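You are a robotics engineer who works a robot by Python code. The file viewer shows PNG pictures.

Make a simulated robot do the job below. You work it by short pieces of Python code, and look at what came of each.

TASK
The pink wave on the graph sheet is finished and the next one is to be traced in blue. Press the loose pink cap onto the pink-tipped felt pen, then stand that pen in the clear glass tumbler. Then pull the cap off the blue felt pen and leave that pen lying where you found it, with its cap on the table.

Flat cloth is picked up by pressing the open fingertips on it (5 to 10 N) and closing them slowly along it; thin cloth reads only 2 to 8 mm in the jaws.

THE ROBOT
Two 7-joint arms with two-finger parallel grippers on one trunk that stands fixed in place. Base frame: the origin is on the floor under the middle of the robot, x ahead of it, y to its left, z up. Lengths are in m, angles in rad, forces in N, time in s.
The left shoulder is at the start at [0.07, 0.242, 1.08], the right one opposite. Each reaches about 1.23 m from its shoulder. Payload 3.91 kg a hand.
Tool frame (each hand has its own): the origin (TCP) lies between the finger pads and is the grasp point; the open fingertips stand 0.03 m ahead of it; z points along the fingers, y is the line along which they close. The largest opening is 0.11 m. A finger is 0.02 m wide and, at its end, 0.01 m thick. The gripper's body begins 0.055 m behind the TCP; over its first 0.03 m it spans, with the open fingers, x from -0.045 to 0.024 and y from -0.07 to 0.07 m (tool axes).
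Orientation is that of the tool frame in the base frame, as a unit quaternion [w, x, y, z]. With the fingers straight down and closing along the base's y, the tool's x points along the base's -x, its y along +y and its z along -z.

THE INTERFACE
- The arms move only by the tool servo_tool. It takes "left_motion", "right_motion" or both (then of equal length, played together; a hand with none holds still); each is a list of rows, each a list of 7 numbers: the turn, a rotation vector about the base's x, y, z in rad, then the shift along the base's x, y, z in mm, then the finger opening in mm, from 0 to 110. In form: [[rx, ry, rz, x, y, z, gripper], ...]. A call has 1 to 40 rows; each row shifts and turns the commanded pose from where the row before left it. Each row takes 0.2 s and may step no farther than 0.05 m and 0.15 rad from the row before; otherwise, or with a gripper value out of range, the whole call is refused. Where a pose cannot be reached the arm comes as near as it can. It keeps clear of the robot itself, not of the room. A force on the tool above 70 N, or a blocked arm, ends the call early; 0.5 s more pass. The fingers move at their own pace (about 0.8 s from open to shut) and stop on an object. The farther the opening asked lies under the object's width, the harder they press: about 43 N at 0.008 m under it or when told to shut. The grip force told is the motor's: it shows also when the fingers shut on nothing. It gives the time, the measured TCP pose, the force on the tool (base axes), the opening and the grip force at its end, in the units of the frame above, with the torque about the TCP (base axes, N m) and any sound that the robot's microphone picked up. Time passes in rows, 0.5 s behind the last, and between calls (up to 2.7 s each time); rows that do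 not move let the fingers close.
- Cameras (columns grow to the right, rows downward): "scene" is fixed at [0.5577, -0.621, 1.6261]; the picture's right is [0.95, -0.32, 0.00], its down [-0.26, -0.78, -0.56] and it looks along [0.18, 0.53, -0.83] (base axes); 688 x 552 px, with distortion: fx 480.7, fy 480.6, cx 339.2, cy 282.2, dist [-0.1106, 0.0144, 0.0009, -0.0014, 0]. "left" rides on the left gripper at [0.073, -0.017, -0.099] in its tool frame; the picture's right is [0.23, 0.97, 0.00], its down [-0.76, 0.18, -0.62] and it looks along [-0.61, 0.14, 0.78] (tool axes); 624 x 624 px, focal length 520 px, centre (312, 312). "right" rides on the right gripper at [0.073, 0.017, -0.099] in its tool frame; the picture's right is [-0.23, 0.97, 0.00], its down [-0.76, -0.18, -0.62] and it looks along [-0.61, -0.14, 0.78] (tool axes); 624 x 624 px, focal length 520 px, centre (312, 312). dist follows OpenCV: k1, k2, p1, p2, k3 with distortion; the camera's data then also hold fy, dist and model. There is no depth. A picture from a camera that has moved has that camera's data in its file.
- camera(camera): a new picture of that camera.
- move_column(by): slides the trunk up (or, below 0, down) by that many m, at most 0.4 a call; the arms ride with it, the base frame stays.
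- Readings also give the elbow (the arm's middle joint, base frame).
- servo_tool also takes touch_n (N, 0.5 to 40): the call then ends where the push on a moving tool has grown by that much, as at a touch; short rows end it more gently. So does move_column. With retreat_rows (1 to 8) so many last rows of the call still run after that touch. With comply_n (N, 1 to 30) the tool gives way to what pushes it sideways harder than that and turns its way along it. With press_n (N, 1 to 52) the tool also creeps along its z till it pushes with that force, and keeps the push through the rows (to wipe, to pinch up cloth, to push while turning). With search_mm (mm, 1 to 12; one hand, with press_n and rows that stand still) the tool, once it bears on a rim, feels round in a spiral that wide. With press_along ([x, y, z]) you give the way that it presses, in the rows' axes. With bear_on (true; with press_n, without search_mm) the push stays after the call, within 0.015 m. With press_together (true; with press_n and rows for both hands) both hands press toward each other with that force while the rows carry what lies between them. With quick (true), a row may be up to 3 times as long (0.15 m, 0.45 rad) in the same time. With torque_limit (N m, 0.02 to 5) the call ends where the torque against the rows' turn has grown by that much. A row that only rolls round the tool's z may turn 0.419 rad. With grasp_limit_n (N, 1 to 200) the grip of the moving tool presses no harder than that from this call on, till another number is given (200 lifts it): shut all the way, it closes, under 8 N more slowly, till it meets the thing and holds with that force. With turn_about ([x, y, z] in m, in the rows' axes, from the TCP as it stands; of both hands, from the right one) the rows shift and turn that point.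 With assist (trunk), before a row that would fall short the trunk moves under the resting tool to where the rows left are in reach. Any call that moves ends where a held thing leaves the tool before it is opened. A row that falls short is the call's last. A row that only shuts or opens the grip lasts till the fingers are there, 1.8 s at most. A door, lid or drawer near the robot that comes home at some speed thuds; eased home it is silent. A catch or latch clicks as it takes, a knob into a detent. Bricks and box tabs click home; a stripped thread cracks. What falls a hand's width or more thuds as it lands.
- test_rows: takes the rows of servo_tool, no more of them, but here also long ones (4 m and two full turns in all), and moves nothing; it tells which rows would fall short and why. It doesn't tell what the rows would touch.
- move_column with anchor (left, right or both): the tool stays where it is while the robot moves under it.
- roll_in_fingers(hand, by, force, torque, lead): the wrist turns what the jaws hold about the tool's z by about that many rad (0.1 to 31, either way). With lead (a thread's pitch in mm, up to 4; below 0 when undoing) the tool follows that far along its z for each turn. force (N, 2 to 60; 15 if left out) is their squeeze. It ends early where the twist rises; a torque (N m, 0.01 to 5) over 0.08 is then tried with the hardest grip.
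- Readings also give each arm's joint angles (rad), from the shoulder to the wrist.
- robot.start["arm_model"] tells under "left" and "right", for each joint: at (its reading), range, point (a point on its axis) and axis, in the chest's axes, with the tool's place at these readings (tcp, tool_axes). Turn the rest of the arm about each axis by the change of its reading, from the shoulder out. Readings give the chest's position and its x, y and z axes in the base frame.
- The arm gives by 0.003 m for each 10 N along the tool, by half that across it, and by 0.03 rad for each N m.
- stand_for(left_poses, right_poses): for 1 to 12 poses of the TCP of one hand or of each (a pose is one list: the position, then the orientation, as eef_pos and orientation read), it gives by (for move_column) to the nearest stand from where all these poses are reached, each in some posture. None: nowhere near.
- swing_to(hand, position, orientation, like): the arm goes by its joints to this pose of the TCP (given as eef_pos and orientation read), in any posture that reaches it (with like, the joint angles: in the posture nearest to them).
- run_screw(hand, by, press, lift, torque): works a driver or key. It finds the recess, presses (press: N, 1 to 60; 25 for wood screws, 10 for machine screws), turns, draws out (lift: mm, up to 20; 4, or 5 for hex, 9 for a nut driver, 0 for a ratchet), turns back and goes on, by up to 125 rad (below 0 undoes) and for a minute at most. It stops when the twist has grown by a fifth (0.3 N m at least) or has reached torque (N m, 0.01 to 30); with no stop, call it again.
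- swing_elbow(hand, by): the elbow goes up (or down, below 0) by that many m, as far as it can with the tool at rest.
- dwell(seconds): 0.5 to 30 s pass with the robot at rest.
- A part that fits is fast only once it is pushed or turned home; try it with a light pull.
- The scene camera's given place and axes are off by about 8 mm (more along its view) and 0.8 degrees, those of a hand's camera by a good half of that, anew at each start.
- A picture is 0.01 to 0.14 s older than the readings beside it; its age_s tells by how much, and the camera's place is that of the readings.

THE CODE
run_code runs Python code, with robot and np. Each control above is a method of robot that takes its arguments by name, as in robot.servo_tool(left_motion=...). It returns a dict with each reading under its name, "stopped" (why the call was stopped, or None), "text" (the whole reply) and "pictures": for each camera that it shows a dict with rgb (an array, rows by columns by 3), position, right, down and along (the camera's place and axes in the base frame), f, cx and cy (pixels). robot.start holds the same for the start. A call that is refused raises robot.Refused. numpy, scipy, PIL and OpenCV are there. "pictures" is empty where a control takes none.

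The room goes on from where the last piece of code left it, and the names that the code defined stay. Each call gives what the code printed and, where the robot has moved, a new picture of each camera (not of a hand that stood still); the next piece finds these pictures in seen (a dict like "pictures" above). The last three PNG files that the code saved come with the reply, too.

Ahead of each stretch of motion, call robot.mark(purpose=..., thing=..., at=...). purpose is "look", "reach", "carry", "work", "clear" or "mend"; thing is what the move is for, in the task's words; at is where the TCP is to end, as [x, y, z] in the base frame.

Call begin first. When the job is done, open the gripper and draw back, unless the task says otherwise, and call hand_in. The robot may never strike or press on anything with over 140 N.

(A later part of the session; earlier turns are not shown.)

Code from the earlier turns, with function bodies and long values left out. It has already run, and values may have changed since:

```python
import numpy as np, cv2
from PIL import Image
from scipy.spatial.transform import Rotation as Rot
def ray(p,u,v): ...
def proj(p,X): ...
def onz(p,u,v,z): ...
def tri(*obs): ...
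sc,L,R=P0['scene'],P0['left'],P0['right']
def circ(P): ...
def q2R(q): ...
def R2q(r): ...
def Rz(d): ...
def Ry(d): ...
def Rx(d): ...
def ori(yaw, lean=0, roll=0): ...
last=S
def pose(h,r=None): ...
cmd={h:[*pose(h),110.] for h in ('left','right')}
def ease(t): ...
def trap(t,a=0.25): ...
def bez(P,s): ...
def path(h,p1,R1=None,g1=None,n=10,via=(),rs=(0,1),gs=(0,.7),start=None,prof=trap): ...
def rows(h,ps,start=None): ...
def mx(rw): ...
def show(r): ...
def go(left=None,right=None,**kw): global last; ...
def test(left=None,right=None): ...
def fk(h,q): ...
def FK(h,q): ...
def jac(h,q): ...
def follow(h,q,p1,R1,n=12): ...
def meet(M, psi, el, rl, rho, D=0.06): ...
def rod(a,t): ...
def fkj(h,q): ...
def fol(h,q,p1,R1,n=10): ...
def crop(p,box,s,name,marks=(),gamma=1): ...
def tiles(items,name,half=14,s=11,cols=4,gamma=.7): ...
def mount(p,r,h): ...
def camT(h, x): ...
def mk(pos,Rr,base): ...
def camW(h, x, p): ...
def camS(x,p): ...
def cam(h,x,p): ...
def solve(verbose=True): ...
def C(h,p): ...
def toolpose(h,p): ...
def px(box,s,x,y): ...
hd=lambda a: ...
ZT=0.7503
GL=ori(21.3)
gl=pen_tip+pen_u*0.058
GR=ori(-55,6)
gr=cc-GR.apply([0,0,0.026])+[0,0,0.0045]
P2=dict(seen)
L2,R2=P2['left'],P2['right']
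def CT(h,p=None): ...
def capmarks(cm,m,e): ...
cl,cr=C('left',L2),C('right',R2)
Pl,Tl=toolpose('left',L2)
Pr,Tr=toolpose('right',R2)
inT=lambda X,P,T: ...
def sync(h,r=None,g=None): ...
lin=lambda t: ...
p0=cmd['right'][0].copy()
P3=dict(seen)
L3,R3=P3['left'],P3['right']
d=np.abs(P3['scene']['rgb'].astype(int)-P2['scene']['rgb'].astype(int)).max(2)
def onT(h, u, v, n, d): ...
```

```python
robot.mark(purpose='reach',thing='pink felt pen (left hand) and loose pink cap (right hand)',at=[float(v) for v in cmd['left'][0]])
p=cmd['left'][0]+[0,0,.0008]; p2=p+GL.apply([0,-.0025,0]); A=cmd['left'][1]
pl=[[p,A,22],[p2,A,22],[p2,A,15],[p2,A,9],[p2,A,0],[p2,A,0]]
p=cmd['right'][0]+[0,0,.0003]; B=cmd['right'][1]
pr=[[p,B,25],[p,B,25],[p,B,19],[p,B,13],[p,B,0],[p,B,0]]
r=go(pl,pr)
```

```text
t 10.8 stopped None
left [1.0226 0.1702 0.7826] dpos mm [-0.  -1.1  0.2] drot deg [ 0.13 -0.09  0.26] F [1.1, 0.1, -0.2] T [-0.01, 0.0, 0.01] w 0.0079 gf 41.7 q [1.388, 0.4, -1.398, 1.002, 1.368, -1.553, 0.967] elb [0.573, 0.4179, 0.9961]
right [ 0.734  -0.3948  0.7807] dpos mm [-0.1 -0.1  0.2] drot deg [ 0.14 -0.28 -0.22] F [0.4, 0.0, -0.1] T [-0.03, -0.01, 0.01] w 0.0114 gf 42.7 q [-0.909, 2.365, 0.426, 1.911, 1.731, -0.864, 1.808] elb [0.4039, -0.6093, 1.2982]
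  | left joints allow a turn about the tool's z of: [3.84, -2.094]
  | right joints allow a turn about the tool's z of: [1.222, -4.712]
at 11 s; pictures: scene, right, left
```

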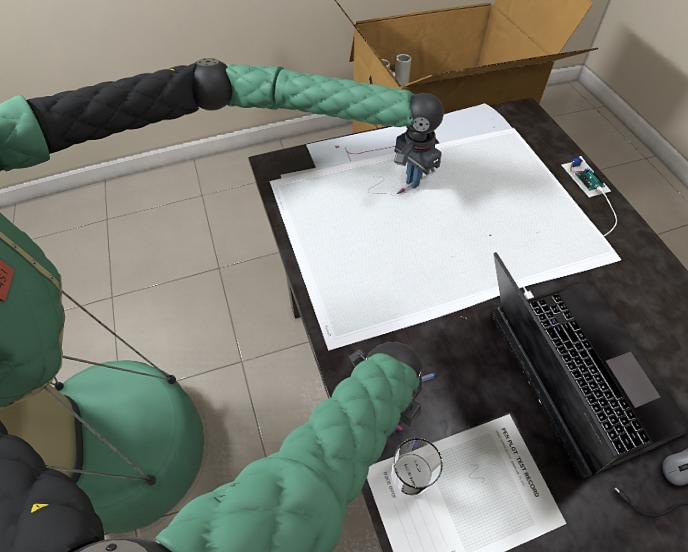

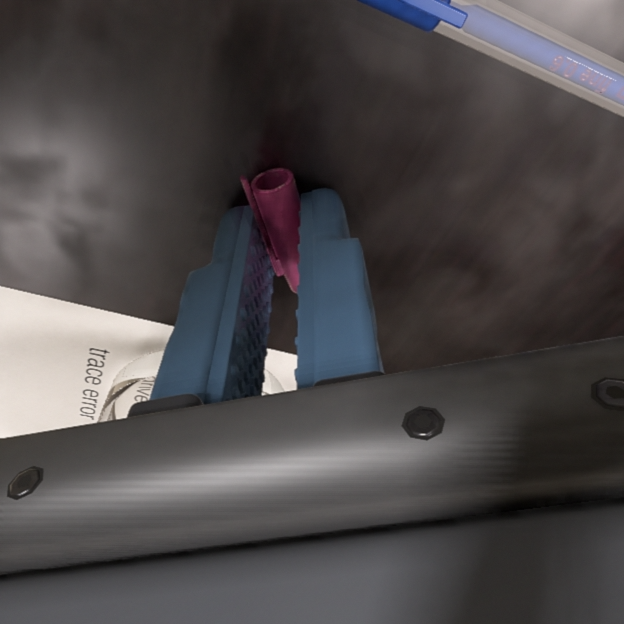

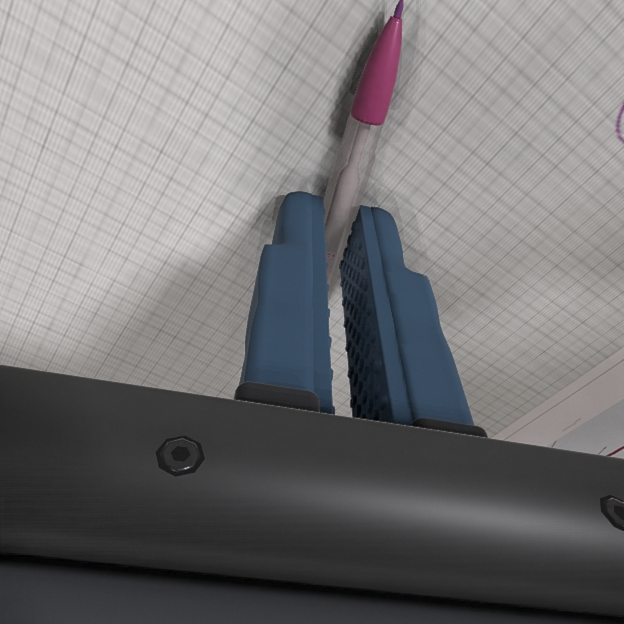

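```python
P4=dict(seen); L4,R4=P4['left'],P4['right']
def ring(c,a,r,n=16):
    a=np.array(a,float);a/=np.linalg.norm(a);e1=np.cross(a,[0,1,0.]) if abs(a[1])<.9 else np.cross(a,[1,0,0.]);e1/=np.linalg.norm(e1);e2=np.cross(a,e1)
    return [np.array(c)+r*(np.cos(t)*e1+np.sin(t)*e2) for t in np.linspace(0,2*np.pi,n,endpoint=False)]
mR=np.array([.0185,.0010,.0236]); aR=np.array([np.cos(np.radians(6)),0,-np.sin(np.radians(6))])
tL=np.array([.0575,0,.026]); aL=np.array([1.,0,0])
crop(R4,(220,150,340,300),7,'a.png',[proj(CT('right'),x) for x in ring(mR,aR,.0057)+ring(mR-.015*aR,aR,.0057)+[mR]],gamma=.6)
crop(L4,(290,0,450,260),4,'b.png',[proj(CT('left'),[x,0,.026]) for x in (.0575,0.05,.04,.03,.02,.01,0)]+[proj(CT('left'),x) for x in ring(tL-.0245*aL,aL,.004,8)])
def meet2(M,psi,el,rl,rho,gap):
    # M: cap mouth; gap: pen tip's distance before the mouth (negative: inside)
    RL=ori(psi,-el); u=RL.apply([1,0,0]); RL=Rot.from_rotvec(u*np.radians(rl))*RL
    Fc=Rot.from_rotvec(u*np.radians(-rho))*RL*Rz(180)
    al=Rot.align_vectors([[1,0,0]],[aR])[0]; RR=Fc*al
    al=Rot.align_vectors([[1,0,0]],[aL])[0]; RL=RL*al
    return M-u*gap-RL.apply(tL),RL,M-RR.apply(mR),RR,u
qL=last['left_joint angles'];qR=last['right_joint angles']
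res=[]
for M in ([0.76,-0.28,0.92],[0.78,-0.26,0.92],[0.78,-0.30,0.92]):
  for psi in (105,115,125):
    for el in (30,45):
      for rl in (-45,-55,-65):
        a,A,b,B,u=meet2(np.array(M),psi,el,rl,-102,-.031)
        q1,t1,m1,s1=fol('left',qL,a,A,8);q2,t2,m2,s2=fol('right',qR,b,B,8)
        res.append((round(min(m1,m2),2),round(t1,2),round(t2,2),round(s1,2),round(s2,2),M,psi,el,rl,A.apply([0,0,1]).round(2),B.apply([0,0,1]).round(2),q1.round(2),q2.round(2)))
res.sort(key=lambda r:-r[0])
for r in res[:10]: print(*r)
```

```text
0.26 1.72 0.97 1.58 0.82 [0.78, -0.3, 0.92] 115 30 -65 [-0.73 -0.57 -0.37] [ 0.75 -0.19 -0.64] [ 1.31  0.04 -1.26  1.04  2.39 -1.58  2.69] [-0.81  2.31  0.61  2.19  0.77 -1.04  2.6 ]
0.26 1.6 1.36 1.38 0.8 [0.78, -0.3, 0.92] 115 45 -55 [-0.57 -0.71 -0.41] [ 0.89 -0.19 -0.41] [ 1.23  0.11 -1.16  1.2   2.2  -1.38  2.57] [-0.88  2.29  0.61  2.25  0.37 -1.18  2.65]
0.26 1.75 1.46 1.21 0.78 [0.78, -0.3, 0.92] 125 45 -55 [-0.44 -0.8  -0.41] [ 0.91 -0.04 -0.41] [ 1.19  0.16 -1.14  1.33  2.11 -1.21  2.71] [-0.87  2.2   0.6   2.25  0.27 -1.    2.54]
0.26 1.63 1.24 1.33 0.81 [0.78, -0.3, 0.92] 125 45 -65 [-0.57 -0.76 -0.3 ] [ 0.85 -0.18 -0.49] [ 1.19  0.12 -1.14  1.22  2.27 -1.33  2.6 ] [-0.84  2.3   0.59  2.23  0.49 -1.1   2.51]
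0.24 1.75 0.97 1.54 0.82 [0.76, -0.28, 0.92] 115 30 -65 [-0.73 -0.57 -0.37] [ 0.75 -0.19 -0.64] [ 1.3   0.1  -1.27  1.15  2.4  -1.54  2.71] [-0.82  2.32  0.63  2.23  0.76 -1.09  2.64]
0.24 1.66 1.23 1.3 0.81 [0.76, -0.28, 0.92] 125 45 -65 [-0.57 -0.76 -0.3 ] [ 0.85 -0.18 -0.49] [ 1.17  0.17 -1.15  1.31  2.27 -1.3   2.62] [-0.84  2.32  0.6   2.28  0.5  -1.15  2.54]
0.24 1.79 1.19 1.49 0.78 [0.78, -0.26, 0.92] 115 30 -55 [-0.62 -0.61 -0.5 ] [ 0.84 -0.08 -0.54] [ 1.31  0.15 -1.25  1.21  2.25 -1.49  2.76] [-0.9   2.28  0.69  2.23  0.54 -1.04  2.73]
0.24 1.74 1.43 1.22 0.78 [0.78, -0.26, 0.92] 125 45 -55 [-0.44 -0.8  -0.41] [ 0.91 -0.04 -0.41] [ 1.19  0.23 -1.14  1.38  2.13 -1.22  2.71] [-0.91  2.28  0.65  2.26  0.3  -1.06  2.59]
0.24 1.8 1.21 1.48 0.77 [0.78, -0.3, 0.92] 115 30 -55 [-0.62 -0.61 -0.5 ] [ 0.84 -0.08 -0.54] [ 1.32  0.08 -1.24  1.15  2.23 -1.48  2.76] [-0.86  2.21  0.64  2.22  0.52 -0.99  2.68]
0.22 1.63 1.35 1.35 0.8 [0.76, -0.28, 0.92] 115 45 -55 [-0.57 -0.71 -0.41] [ 0.89 -0.19 -0.41] [ 1.22  0.16 -1.17  1.3   2.21 -1.35  2.59] [-0.89  2.31  0.62  2.3   0.38 -1.24  2.68]
at 11 s; pictures: a.png, b.png
```

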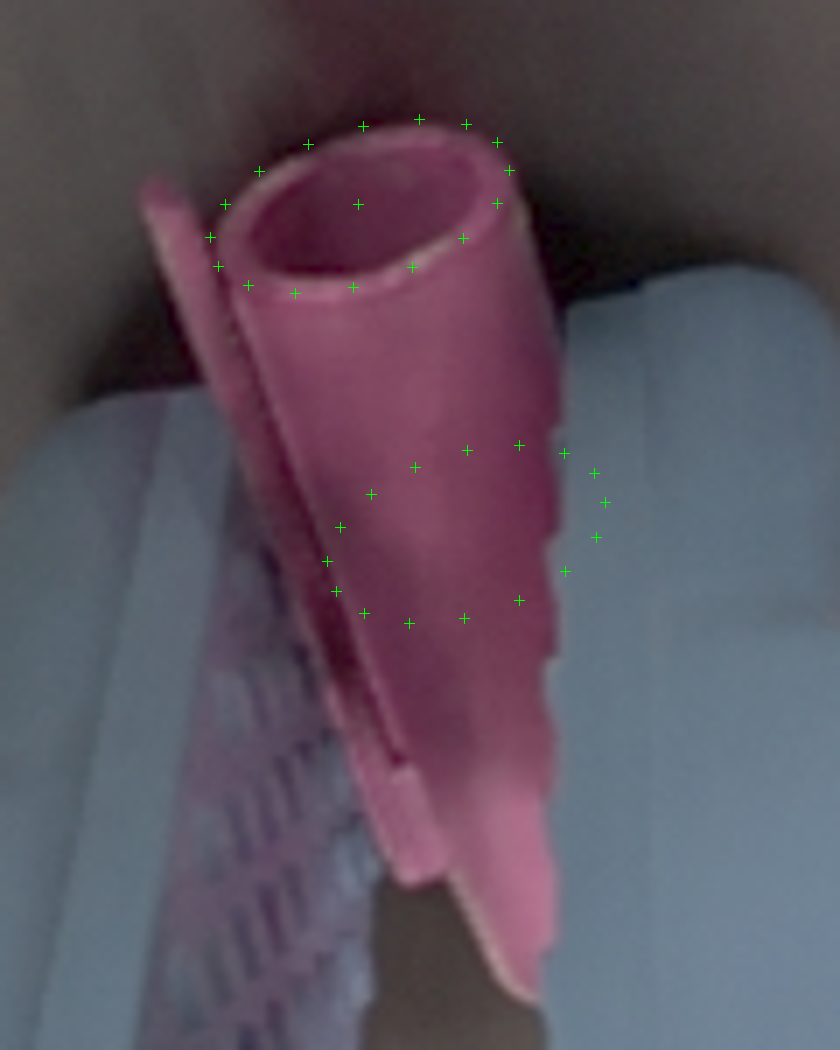

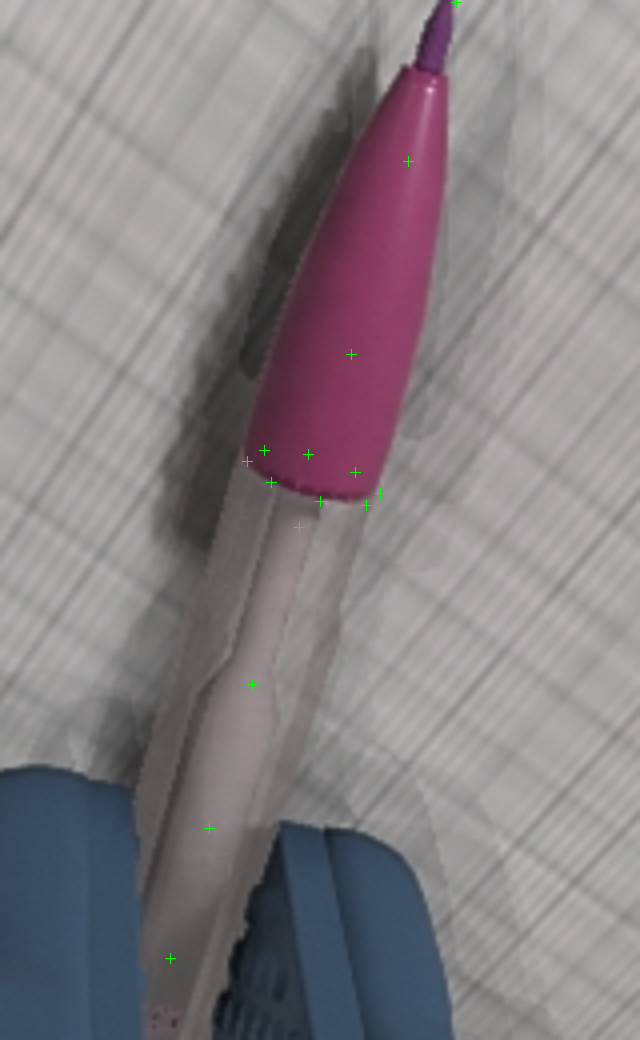

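```python
from scipy.spatial import cKDTree
mR=np.array([.0182,.0013,.0236])
def box(lo,hi,st=.008):
    g=[np.linspace(a,b,max(2,int((b-a)/st)+2)) for a,b in zip(lo,hi)]
    return np.stack(np.meshgrid(*g),-1).reshape(-1,3)
def sph(c,r,n=200):
    v=np.random.RandomState(0).randn(n,3);return np.array(c)+r*v/np.linalg.norm(v,axis=1)[:,None]
def hand(h,w,fing=True):
    s=-1 if h=='left' else 1
    P=[box([-.025,-.073,-.13],[.025,.073,-.055]),box([-.045,-.035,-.13],[-.025,.035,-.058]),box([.06,s*.02-.022,-.14],[.11,s*.02+.022,-.088]),box([.02,s*.01-.012,-.16],[.08,s*.01+.012,-.125]),sph([0,0,-.19],.046),sph([0,0,-.145],.036)]
    if fing:
        for k in (1,-1):
            P.append(box([-.011,w/2,0.01],[.011,w/2+.01,.03],.005)*[1,k,1]);P.append(box([-.014,w/2,-.055],[.014,w/2+.02,.01])*[1,k,1])
    return np.vstack(P)
scr=np.array([[1.035+(0.955-1.035)*t,y,0.76+(1.0-0.76)*t] for t in np.linspace(0,1,30) for y in np.linspace(-.61,-.23,50)])
GC=np.array([.732,-.491]); gls=np.array([[GC[0]+(.035+.0045*t)*np.cos(a),GC[1]+(.035+.0045*t)*np.sin(a),.75+.091*t] for t in np.linspace(0,1,15) for a in np.linspace(0,6.283,50)])
Tscr,Tg=cKDTree(scr),cKDTree(gls)
def clear(pl,pr,exL=None,exR=None,wl=None,wr=None,every=1):
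    q={h:np.array(last[h+'_joint angles']) for h in ('left','right')}
    for i,(a,b) in enumerate(zip(pl,pr)):
        W={};s=f'{i:2d} '
        for h,(p,Rr,g),ex,w in (('left',a,exL,wl),('right',b,exR,wr)):
            H=hand(h,(w if w is not None else g/1000))
            q[h],_,mm,_=fol(h,q[h],p,Rr,1);J=fkj(h,q[h])[3]
            fa=np.vstack([sph(J[5]+(J[3]-J[5])*t,.04+.015*t,60) for t in np.linspace(.08,1,12)])
            W[h]=np.vstack([Rr.apply(H)+p,fa]);A=W[h] if ex is None else np.vstack([W[h],Rr.apply(ex)+p])
            on=A[A[:,0]>.63]
            s+=f'| {h[0]} tab {(on[:,2].min()-.75)*1000 if len(on) else 999:4.0f} scr {Tscr.query(A)[0].min()*1000:4.0f} gl {Tg.query(A)[0].min()*1000:4.0f} jm {mm:.2f} '
        if i%every==0 or i==len(pl)-1: print(s,'| hands',round(cKDTree(W['left']).query(W['right'])[0].min()*1000))
M=np.array([0.77,-0.28,0.92]); MP=(120,40,-58,-102)
a,A,b,B,u=meet2(M,*MP,.012); print(a,b,u)
penpts=np.array([tL-aL*t for t in np.linspace(0,.137,15)])
n=22
pl=path('left',a,A,0,n=n,via=[cmd['left'][0]+[-.02,0,.16],a-u*.06+[0,.1,.06]],rs=(.1,.95))
pr=path('right',b,B,0,n=n,via=[cmd['right'][0]+[-.01,.012,.17],b+u*.05],rs=(.25,.95))
clear(pl,pr,penpts,None,.008,.012,2)
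ah=meet2(M,*MP,-.033)
clear([[ah[0],A,0]],[[b,B,0]],penpts,None,.008,.012)
test(pl+[[ah[0],A,0]],pr+[[b,B,0]])
```

```text
[ 0.758  -0.2152  0.8859] [ 0.7543 -0.29    0.9433] [ 0.383  -0.6634  0.6428]
 0 | l tab    5 scr  325 gl  579 jm 0.45 | r tab    2 scr  174 gl    7 jm 0.21  | hands 432
 2 | l tab   25 scr  323 gl  577 jm 0.43 | r tab   24 scr  168 gl   27 jm 0.23  | hands 428
 4 | l tab   56 scr  307 gl  567 jm 0.36 | r tab   62 scr  158 gl   38 jm 0.24  | hands 409
 6 | l tab   79 scr  273 gl  541 jm 0.26 | r tab  103 scr  154 gl   55 jm 0.25  | hands 367
 8 | l tab   89 scr  231 gl  506 jm 0.20 | r tab  133 scr  153 gl   81 jm 0.26  | hands 319
10 | l tab   91 scr  189 gl  449 jm 0.23 | r tab  153 scr  159 gl  106 jm 0.27  | hands 259
12 | l tab   89 scr  150 gl  381 jm 0.33 | r tab  165 scr  169 gl  129 jm 0.27  | hands 198
14 | l tab   84 scr  117 gl  315 jm 0.47 | r tab  171 scr  172 gl  146 jm 0.29  | hands 140
16 | l tab   79 scr   90 gl  255 jm 0.52 | r tab  170 scr  169 gl  156 jm 0.30  | hands 90
18 | l tab   76 scr   70 gl  216 jm 0.42 | r tab  166 scr  171 gl  152 jm 0.26  | hands 66
20 | l tab   75 scr   60 gl  198 jm 0.40 | r tab  158 scr  173 gl  150 jm 0.25  | hands 46
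21 | l tab   74 scr   58 gl  195 jm 0.40 | r tab  158 scr  174 gl  150 jm 0.25  | hands 44
 0 | l tab   83 scr   32 gl  186 jm 0.25 | r tab  158 scr  174 gl  150 jm 0.21  | hands 13
L max (np.float64(0.121), np.float64(45.0))
R max (np.float64(0.087), np.float64(22.5))
every row is in reach
at 11 s; pictures: scene
```

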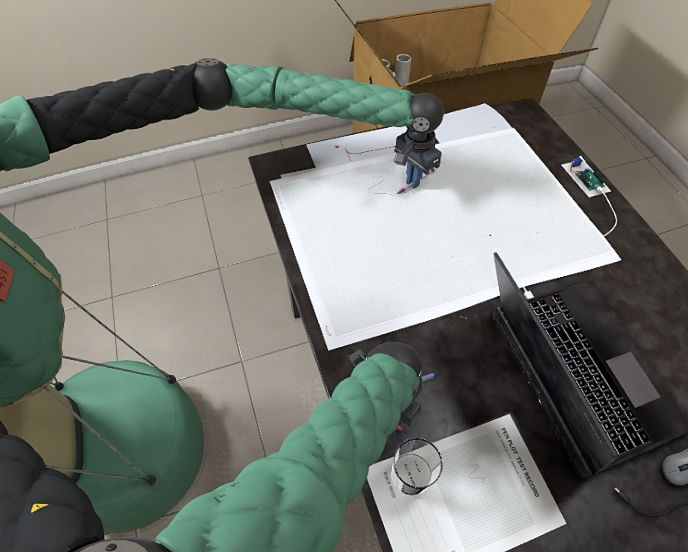

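```python
def closest(a,A,b,B,wl=.008,wr=.012,fing=True):
    HL,HR=hand('left',wl,fing),hand('right',wr,fing)
    d,i=cKDTree(A.apply(HL)+a).query(B.apply(HR)+b);k=d.argmin();return round(d[k]*1000,1),HL[i[k]],HR[k]
for rho in (-102,-108,-114):
    a,A,b,B,u=meet2(M,120,40,-58,rho,.012)
    print(rho,closest(a,A,b-u*.045,B),closest(a,A,b-u*.045,B,fing=False))
    q2=fol('right',qR,b-u*.045,B,10);print(q2)
```

```text
-102 (np.float64(12.8), array([0.014, 0.024, 0.01 ]), array([0.014 , 0.0193, 0.0028])) (np.float64(32.3), array([ 0.0107,  0.073 , -0.055 ]), array([ 0.025,  0.073, -0.055]))
(array([-0.9479,  2.3216,  0.6645,  2.2928,  0.4106, -1.1795,  2.6848]), np.float64(1.3204340296538046), np.float64(0.20397056323170426), np.float64(0.8015603605489052))
-108 (np.float64(13.1), array([0.014, 0.024, 0.01 ]), array([0.014 , 0.026 , 0.0028])) (np.float64(43.3), array([ 0.0107,  0.073 , -0.055 ]), array([ 0.025,  0.073, -0.055]))
(array([-0.9734,  2.268 ,  0.6651,  2.3053,  0.2661, -1.1351,  2.7126]), np.float64(1.4648919961794533), np.float64(0.17849905007915767), np.float64(0.7812560065967251))
-114 (np.float64(13.3), array([0.014, 0.024, 0.01 ]), array([0.014, 0.026, 0.01 ])) (np.float64(54.2), array([ 0.0107,  0.073 , -0.055 ]), array([ 0.025,  0.073, -0.055]))
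(array([-1.0056,  2.2139,  0.6713,  2.3109,  0.1186, -1.0855,  2.7433]), np.float64(1.6124319368366895), np.float64(0.1462822493606999), np.float64(0.7585614956648487))
at 11 s; pictures: none, as the robot has not moved
```

```python
M=np.array([0.77,-0.285,0.925])
a,A,b,B,u=meet2(M,*MP,.012)
pl=path('left',a,A,0,n=n,via=[cmd['left'][0]+[-.02,0,.16],a-u*.06+[0,.1,.06]],rs=(.1,.92))
pr=path('right',b,B,0,n=n,via=[cmd['right'][0]+[-.012,.016,.17],b+u*.05],rs=(.25,.92))
print([round(float(((y[0]+y[1].apply(mR))-(x[0]+x[1].apply(tL)))@u)*1000) for x,y in zip(pl,pr)])
robot.mark(purpose='carry',thing='pink felt pen and pink cap, to each other',at=[float(v) for v in b])
r=go(pl,pr)
```

```text
[259, 259, 258, 255, 250, 242, 232, 220, 206, 192, 177, 161, 143, 125, 106, 85, 65, 47, 32, 21, 14, 12]
t 15.5 stopped None
left [ 0.7567 -0.2219  0.891 ] dpos mm [-1.3 -1.7  0.1] drot deg [0.68 0.14 0.38] F [-0.3, -0.3, -0.2] T [0.03, 0.01, 0.0] w 0.0079 gf 42.2 q [1.197, 0.216, -1.196, 1.365, 2.21, -1.321, 2.7] elb [0.5726, 0.3268, 0.897]
right [ 0.7542 -0.2941  0.9485] dpos mm [-0.1  0.9  0.2] drot deg [ 0.5  -0.09 -0.18] F [-0.6, -0.3, 0.5] T [0.0, 0.0, -0.05] w 0.0114 gf 42.6 q [-0.822, 2.29, 0.586, 2.265, 0.456, -1.075, 2.648] elb [0.3639, -0.6356, 1.3122]
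  | left joints allow a turn about the tool's z of: [5.76, -0.698]
  | right joints allow a turn about the tool's z of: [0.524, -5.934]
at 16 s; pictures: scene, right, left
```

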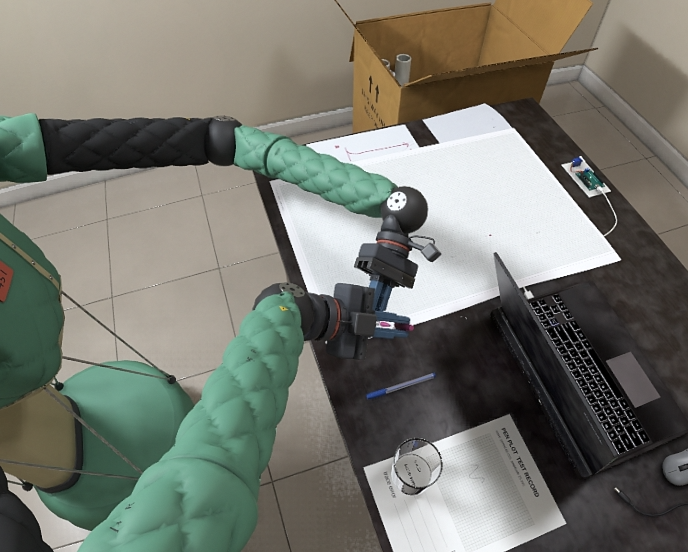

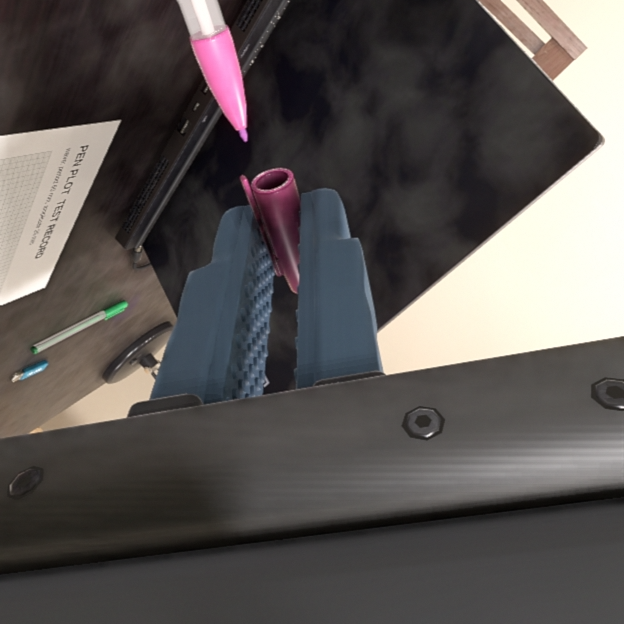

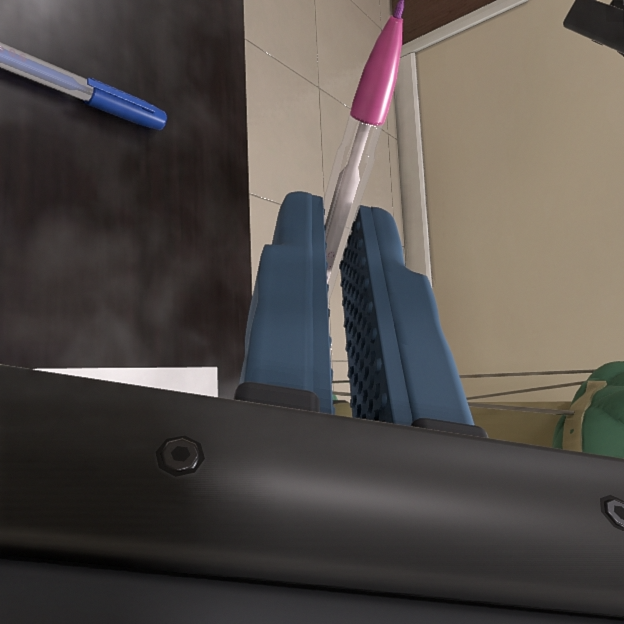

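```python
P5=dict(seen); L5,R5=P5['left'],P5['right']; r5=dict(last)
def rel(PL,TL,PR,TR,X): return TR.inv().apply(TL.apply(X)+PL-PR)
Fc=Rot.align_vectors([[1,0,0]],[aR])[0]  # right tool -> cap frame
for nme,(pL,pR) in dict(read=(pose('left'),pose('right')),cam=(toolpose('left',L5),toolpose('right',R5)),cmd=(cmd['left'][:2],cmd['right'][:2])).items():
    t=rel(*pL,*pR,tL);c=rel(*pL,*pR,tL-.0245*aL)
    print(nme,'tip in cap frame',Fc.apply(t-mR)*1000,'cone',Fc.apply(c-mR)*1000,proj(CT('right'),t),proj(CT('right'),c))
crop(R5,(160,0,330,220),5,'a.png',[proj(CT('right'),x) for x in ring(mR,aR,.0057)+[mR+aR*t for t in (0,.012,.0365,.045)]+ring(mR+aR*.0365,aR,.004,8)],gamma=.9)
crop(P5['scene'],(350,280,430,360),12,'b.png',[proj(C('scene',sc),x) for x in (M,M-u*.012,M+u*.037,M-u*.0365)],gamma=.8)
crop(L5,(290,0,450,260),4,'c.png',[proj(CT('left'),[x,0,.026]) for x in (.0575,0.05,.04,.03,.02,.01,0)]+[proj(CT('left'),x) for x in ring(tL-.0245*aL,aL,.004,8)])
```

```text
read tip in cap frame [10.8424 -3.1311 -0.0689] cone [35.3412 -3.2043 -0.3022] [247.3336 143.8713] [210.6165  38.7903]
cam tip in cap frame [14.5599 -4.3084  0.9496] cone [39.0591 -4.3012  0.75  ] [238.1013 128.9036] [199.7601  19.7196]
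cmd tip in cap frame [12.  0.  0.] cone [36.5  0.   0. ] [258.227  136.4547] [223.2451  28.6167]
at 16 s; pictures: a.png, b.png, c.png
```

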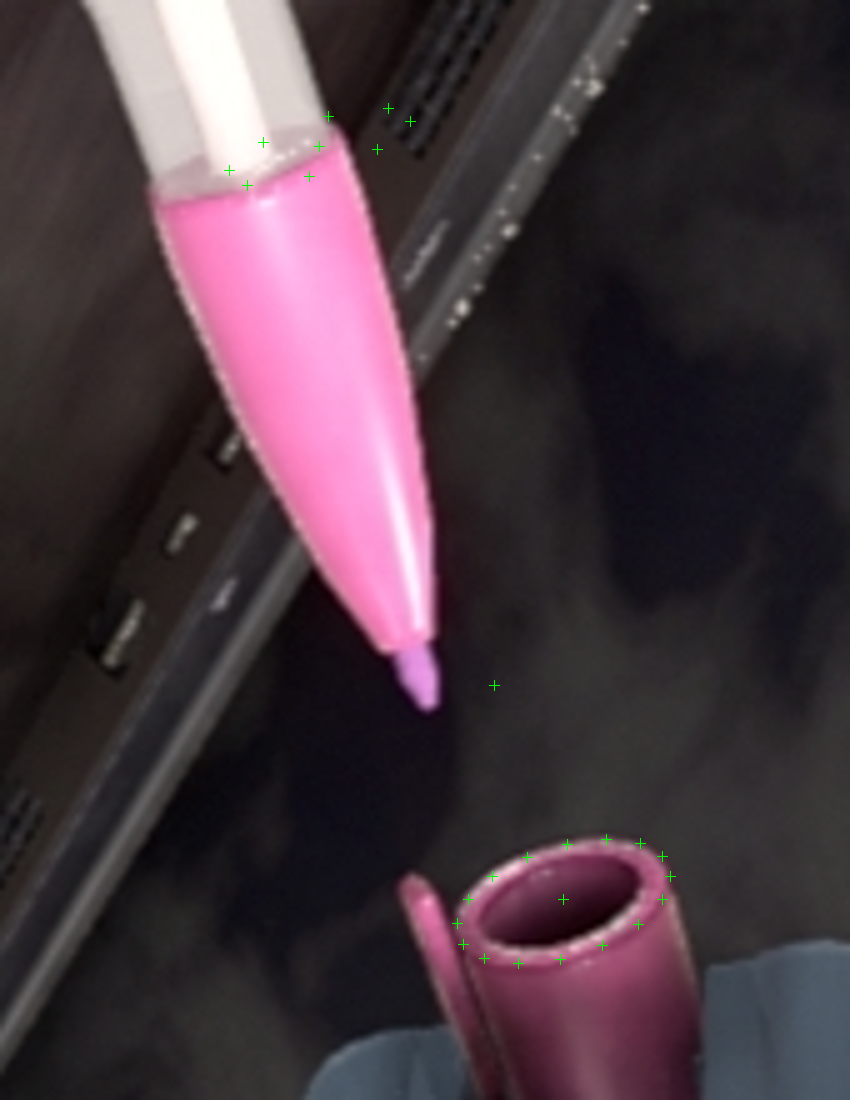

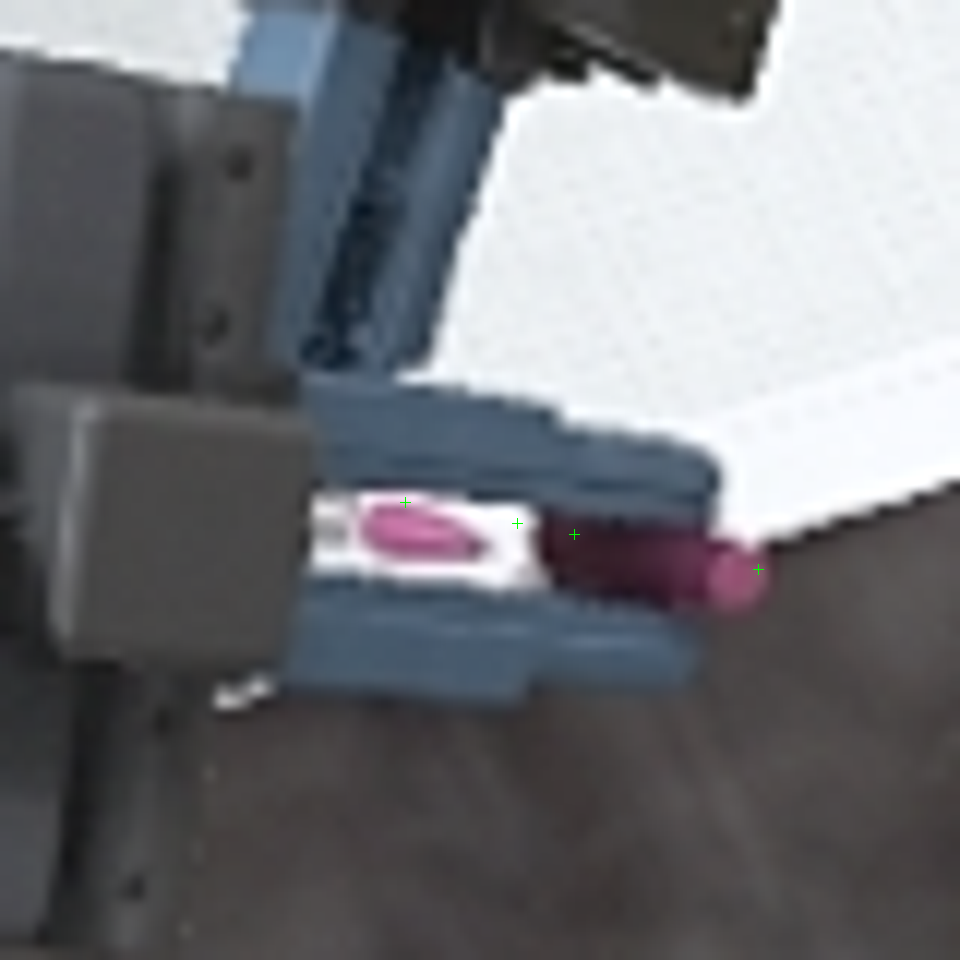

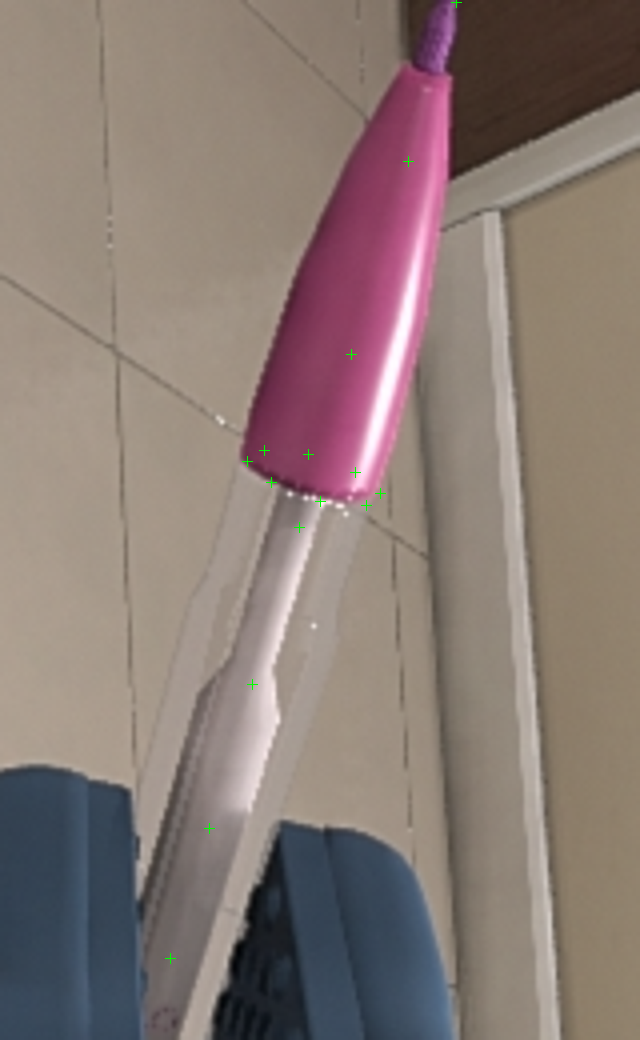

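```python
robot.mark(purpose='work',thing='pink cap onto the pink felt pen',at=[float(v) for v in b-u*.043])
B=cmd['right'][1]; p0=cmd['right'][0]; side=B.apply([0,-.0033,0])
r=go(right=path('right',p0+side-u*.018,None,0,n=6,via=[p0+side-u*.003,p0+side-u*.010]),touch_n=3)
if r['stopped']: sync('right')
```

```text
t 17.2 stopped None
left [ 0.7565 -0.2218  0.8912] dpos mm [-1.5 -1.6  0.3] drot deg [0.68 0.14 0.38] F [0.4, 0.3, -0.6] T [-0.03, 0.0, -0.03] w 0.0079 gf 41.9 q [1.197, 0.216, -1.196, 1.365, 2.21, -1.321, 2.7] elb [0.5726, 0.3268, 0.897]
right [ 0.7453 -0.2852  0.9355] dpos mm [-0.8  0.3  0.5] drot deg [ 0.39  0.   -0.2 ] F [-0.8, 0.6, 0.3] T [-0.01, 0.0, 0.0] w 0.0114 gf 42.5 q [-0.853, 2.3, 0.595, 2.283, 0.431, -1.108, 2.677] elb [0.3727, -0.6308, 1.3069]
  | right joints allow a turn about the tool's z of: [0.524, -5.934]
at 17 s; pictures: scene, right
```

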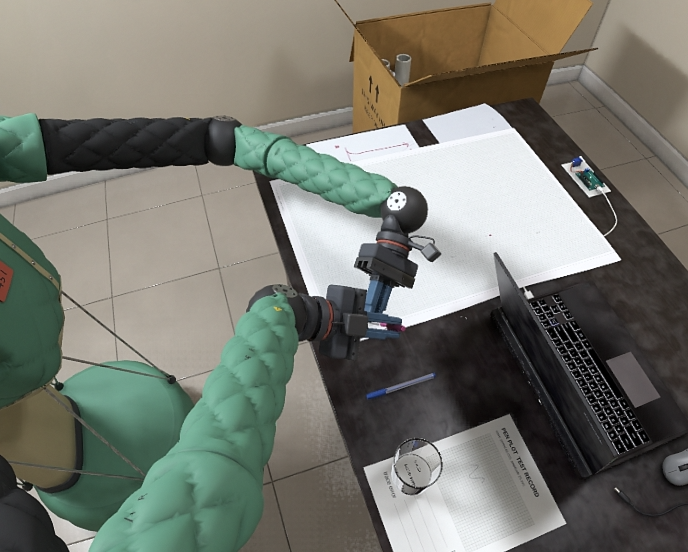

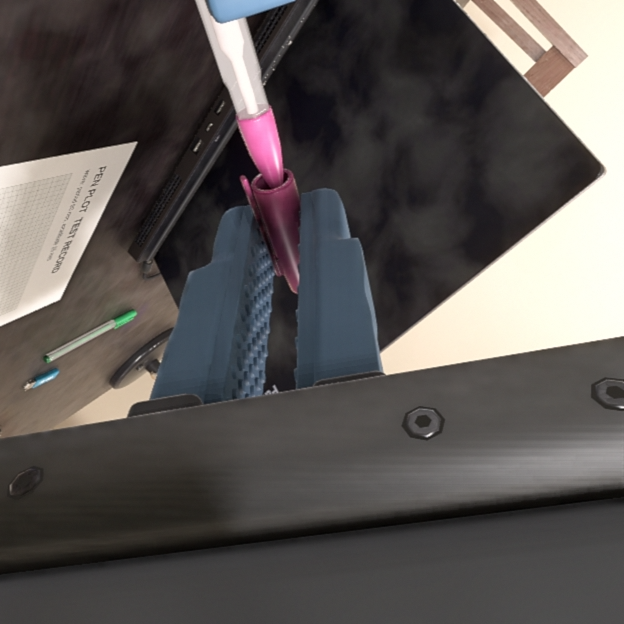

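```python
R6=seen['right']; L6=robot.camera(camera='left')['pictures']['left']
crop(R6,(190,40,330,220),6,'a.png',[proj(CT('right'),x) for x in [mR+aR*t for t in (0,.006,.012,.018,.024,.03,.04)]],gamma=1.1)
crop(L6,(320,0,460,150),7,'b.png',[proj(CT('left'),[x,-.0002,.026]) for x in (.0575,0.052,.045,.04,.03)],gamma=.8)
```

```text
at 17 s; pictures: a.png, b.png
```

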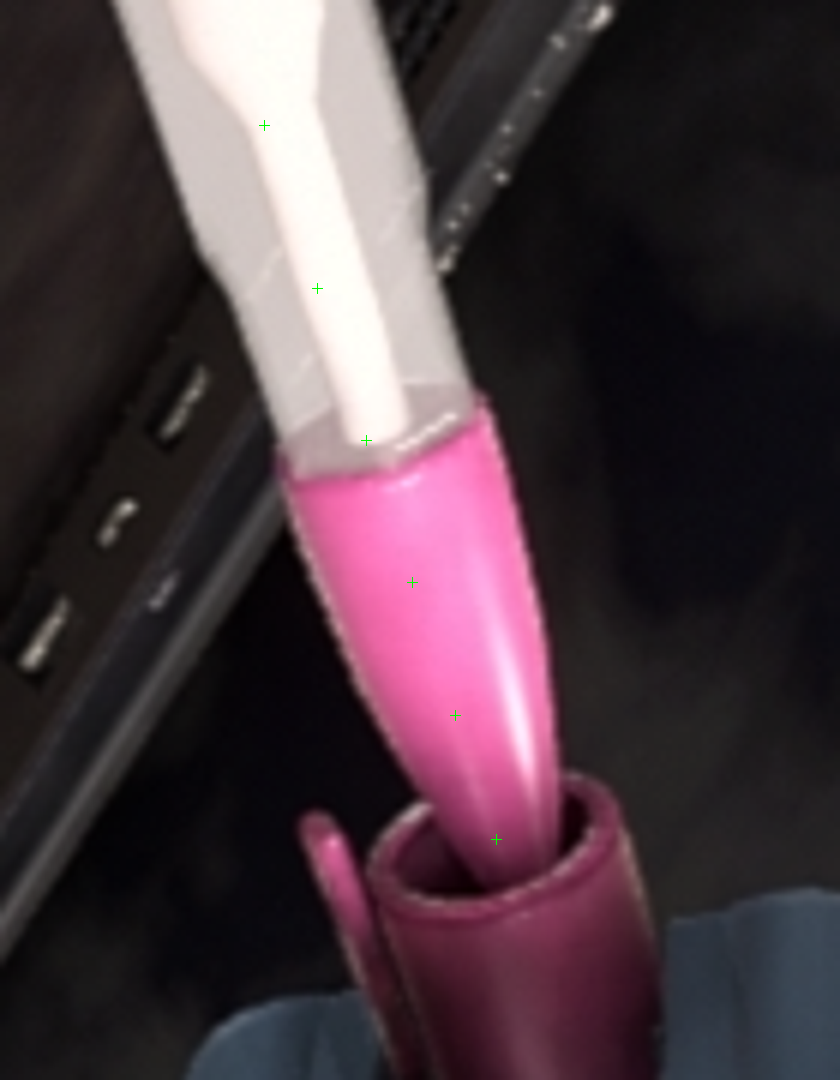

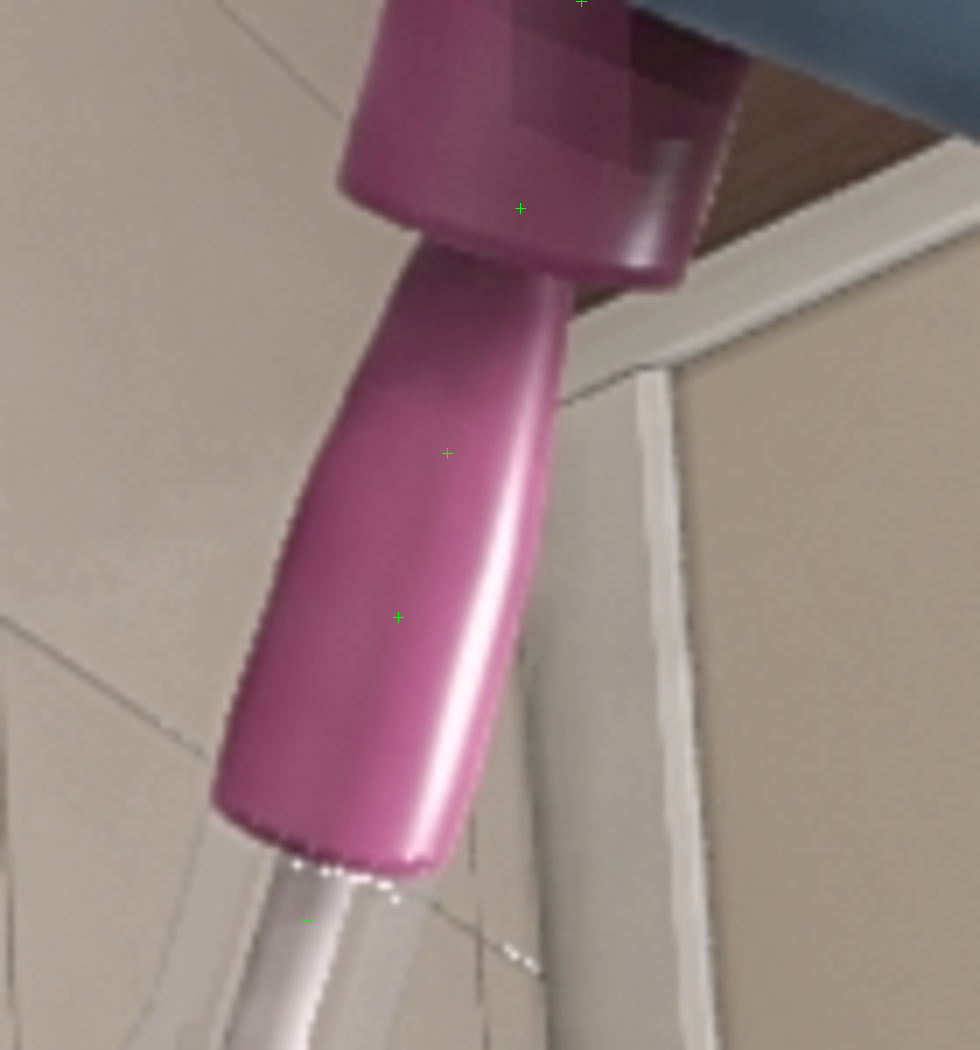

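```python
p0=cmd['right'][0].copy(); B=cmd['right'][1]; side=B.apply([0,.0003,0])
ds=[3,7,11,15,18,20,22,23.5,25,26,27,28,29,30,31,32,33]
robot.mark(purpose='work',thing='pink cap onto the pink felt pen',at=[float(v) for v in p0-u*.025])
r=go(right=[[p0+side-u*d/1000,B,0] for d in ds],touch_n=22)
if r['stopped']: sync('right')
print('F along u',np.dot(r['right_contact_force'],u),np.dot(r['left_contact_force'],u))
R7=robot.camera(camera='right')['pictures']['right']; L7=robot.camera(camera='left')['pictures']['left']
crop(R7,(190,60,330,240),6,'a.png',[proj(CT('right'),x) for x in [mR+aR*t for t in (0,.006,.012,.018)]],gamma=1.)
crop(L7,(290,40,450,240),5,'b.png',[proj(CT('left'),[x,-.0002,.026]) for x in (.033,.0265,.02,.01)],gamma=.8)
```

```text
t 21.1 stopped None
left [ 0.7565 -0.219   0.8895] dpos mm [-1.5  1.2 -1.4] drot deg [ 0.84 -0.1  -0.15] F [-3.1, 6.0, -5.2] T [0.07, -0.05, -0.16] w 0.0079 gf 42.3 q [1.199, 0.22, -1.197, 1.367, 2.208, -1.326, 2.698] elb [0.5778, 0.3258, 0.8974]
right [ 0.7336 -0.2647  0.9167] dpos mm [-0.  -1.3  2.7] drot deg [ 0.4  -0.5  -0.55] F [3.3, -6.9, 5.6] T [-0.04, -0.12, -0.12] w 0.0114 gf 41.7 q [-0.911, 2.337, 0.62, 2.302, 0.401, -1.176, 2.73] elb [0.3985, -0.6155, 1.2962]
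  | right joints allow a turn about the tool's z of: [0.349, -5.934]
  | heard: snap
F along u 9.441140187756611 -8.510348146218051
at 21 s; pictures: scene, right, a.png, b.png
```

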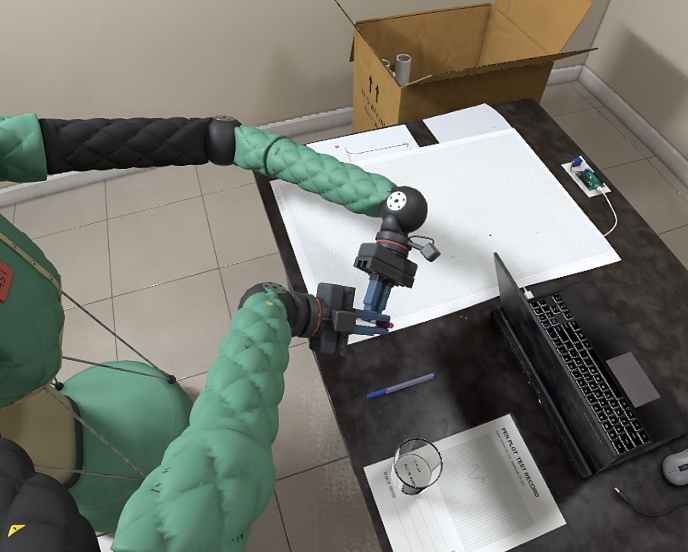

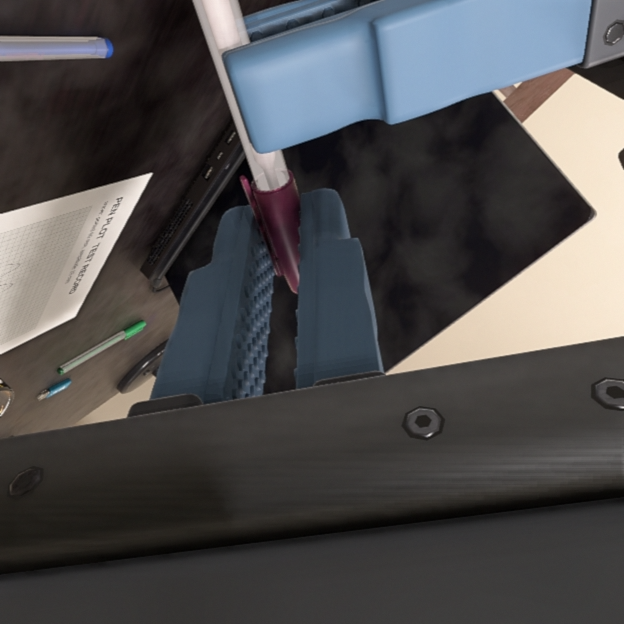

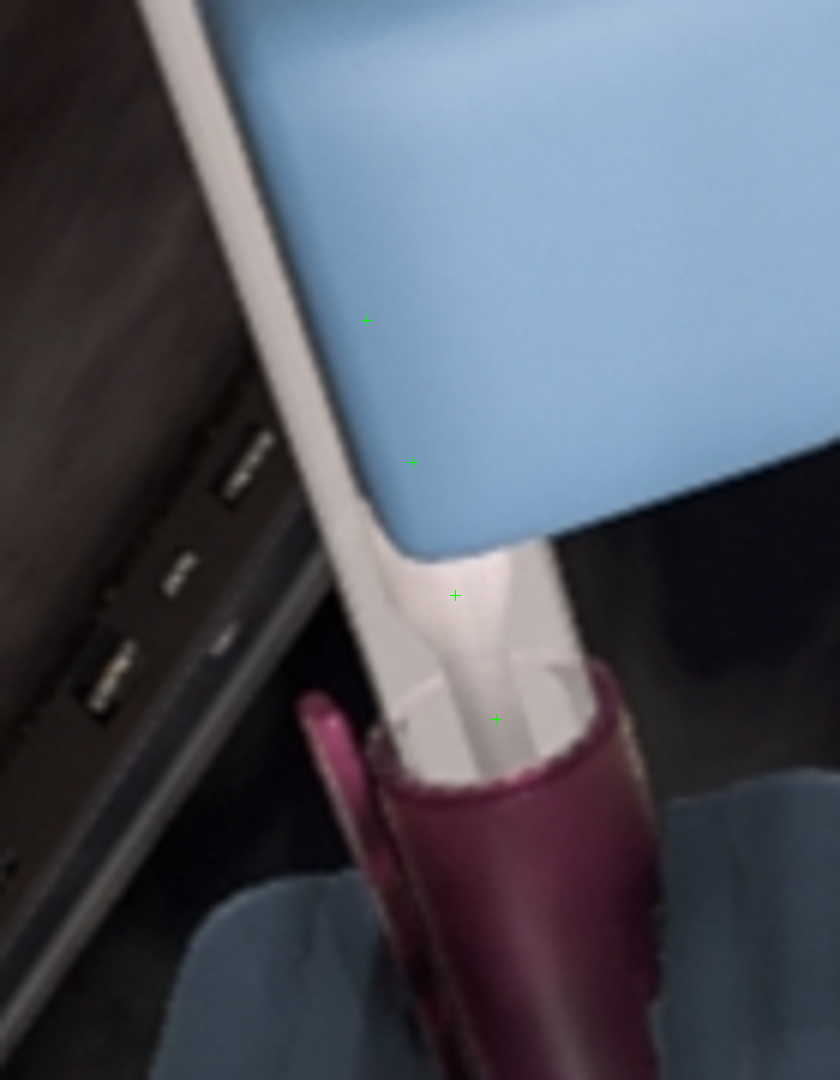

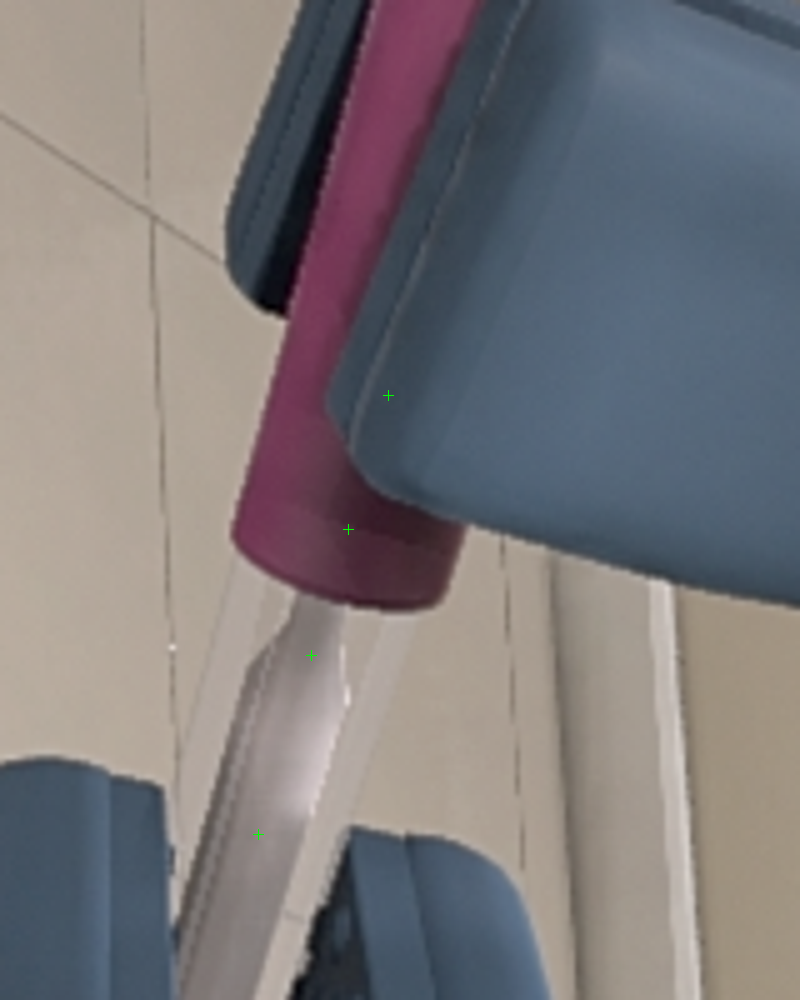

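```python
p0=cmd['right'][0].copy()
robot.mark(purpose='work',thing='pink cap on the pink felt pen (light pull to try it)',at=[float(v) for v in p0+u*.0075])
r=go(right=[[p0+u*d/1000,B,0] for d in (2.5,5,6.5,7.5,7.5,7.5)])
print('F along u',np.dot(r['right_contact_force'],u),np.dot(r['left_contact_force'],u))
L8=robot.camera(camera='left')['pictures']['left']
crop(L8,(290,40,450,240),5,'b.png',[proj(CT('left'),[x,-.0002,.026]) for x in (.033,.0265,.02,.01)],gamma=.8)
```

```text
t 22.4 stopped None
left [ 0.756  -0.2212  0.8908] dpos mm [-2.  -1.  -0.1] drot deg [0.62 0.08 0.24] F [-1.5, -1.7, 1.3] T [-0.03, 0.02, 0.04] w 0.0079 gf 41.8 q [1.197, 0.216, -1.194, 1.365, 2.208, -1.319, 2.702] elb [0.5746, 0.324, 0.8992]
right [ 0.7354 -0.2674  0.9201] dpos mm [-1.1  1.   1.3] drot deg [ 0.33 -0.16  0.03] F [0.8, 2.3, -2.3] T [0.0, 0.01, -0.02] w 0.0114 gf 42.6 q [-0.901, 2.327, 0.616, 2.3, 0.403, -1.154, 2.716] elb [0.3906, -0.6216, 1.2978]
  | right joints allow a turn about the tool's z of: [0.524, -5.934]
F along u -2.697845805820008 1.3888942721404636
at 22 s; pictures: scene, right, b.png
```

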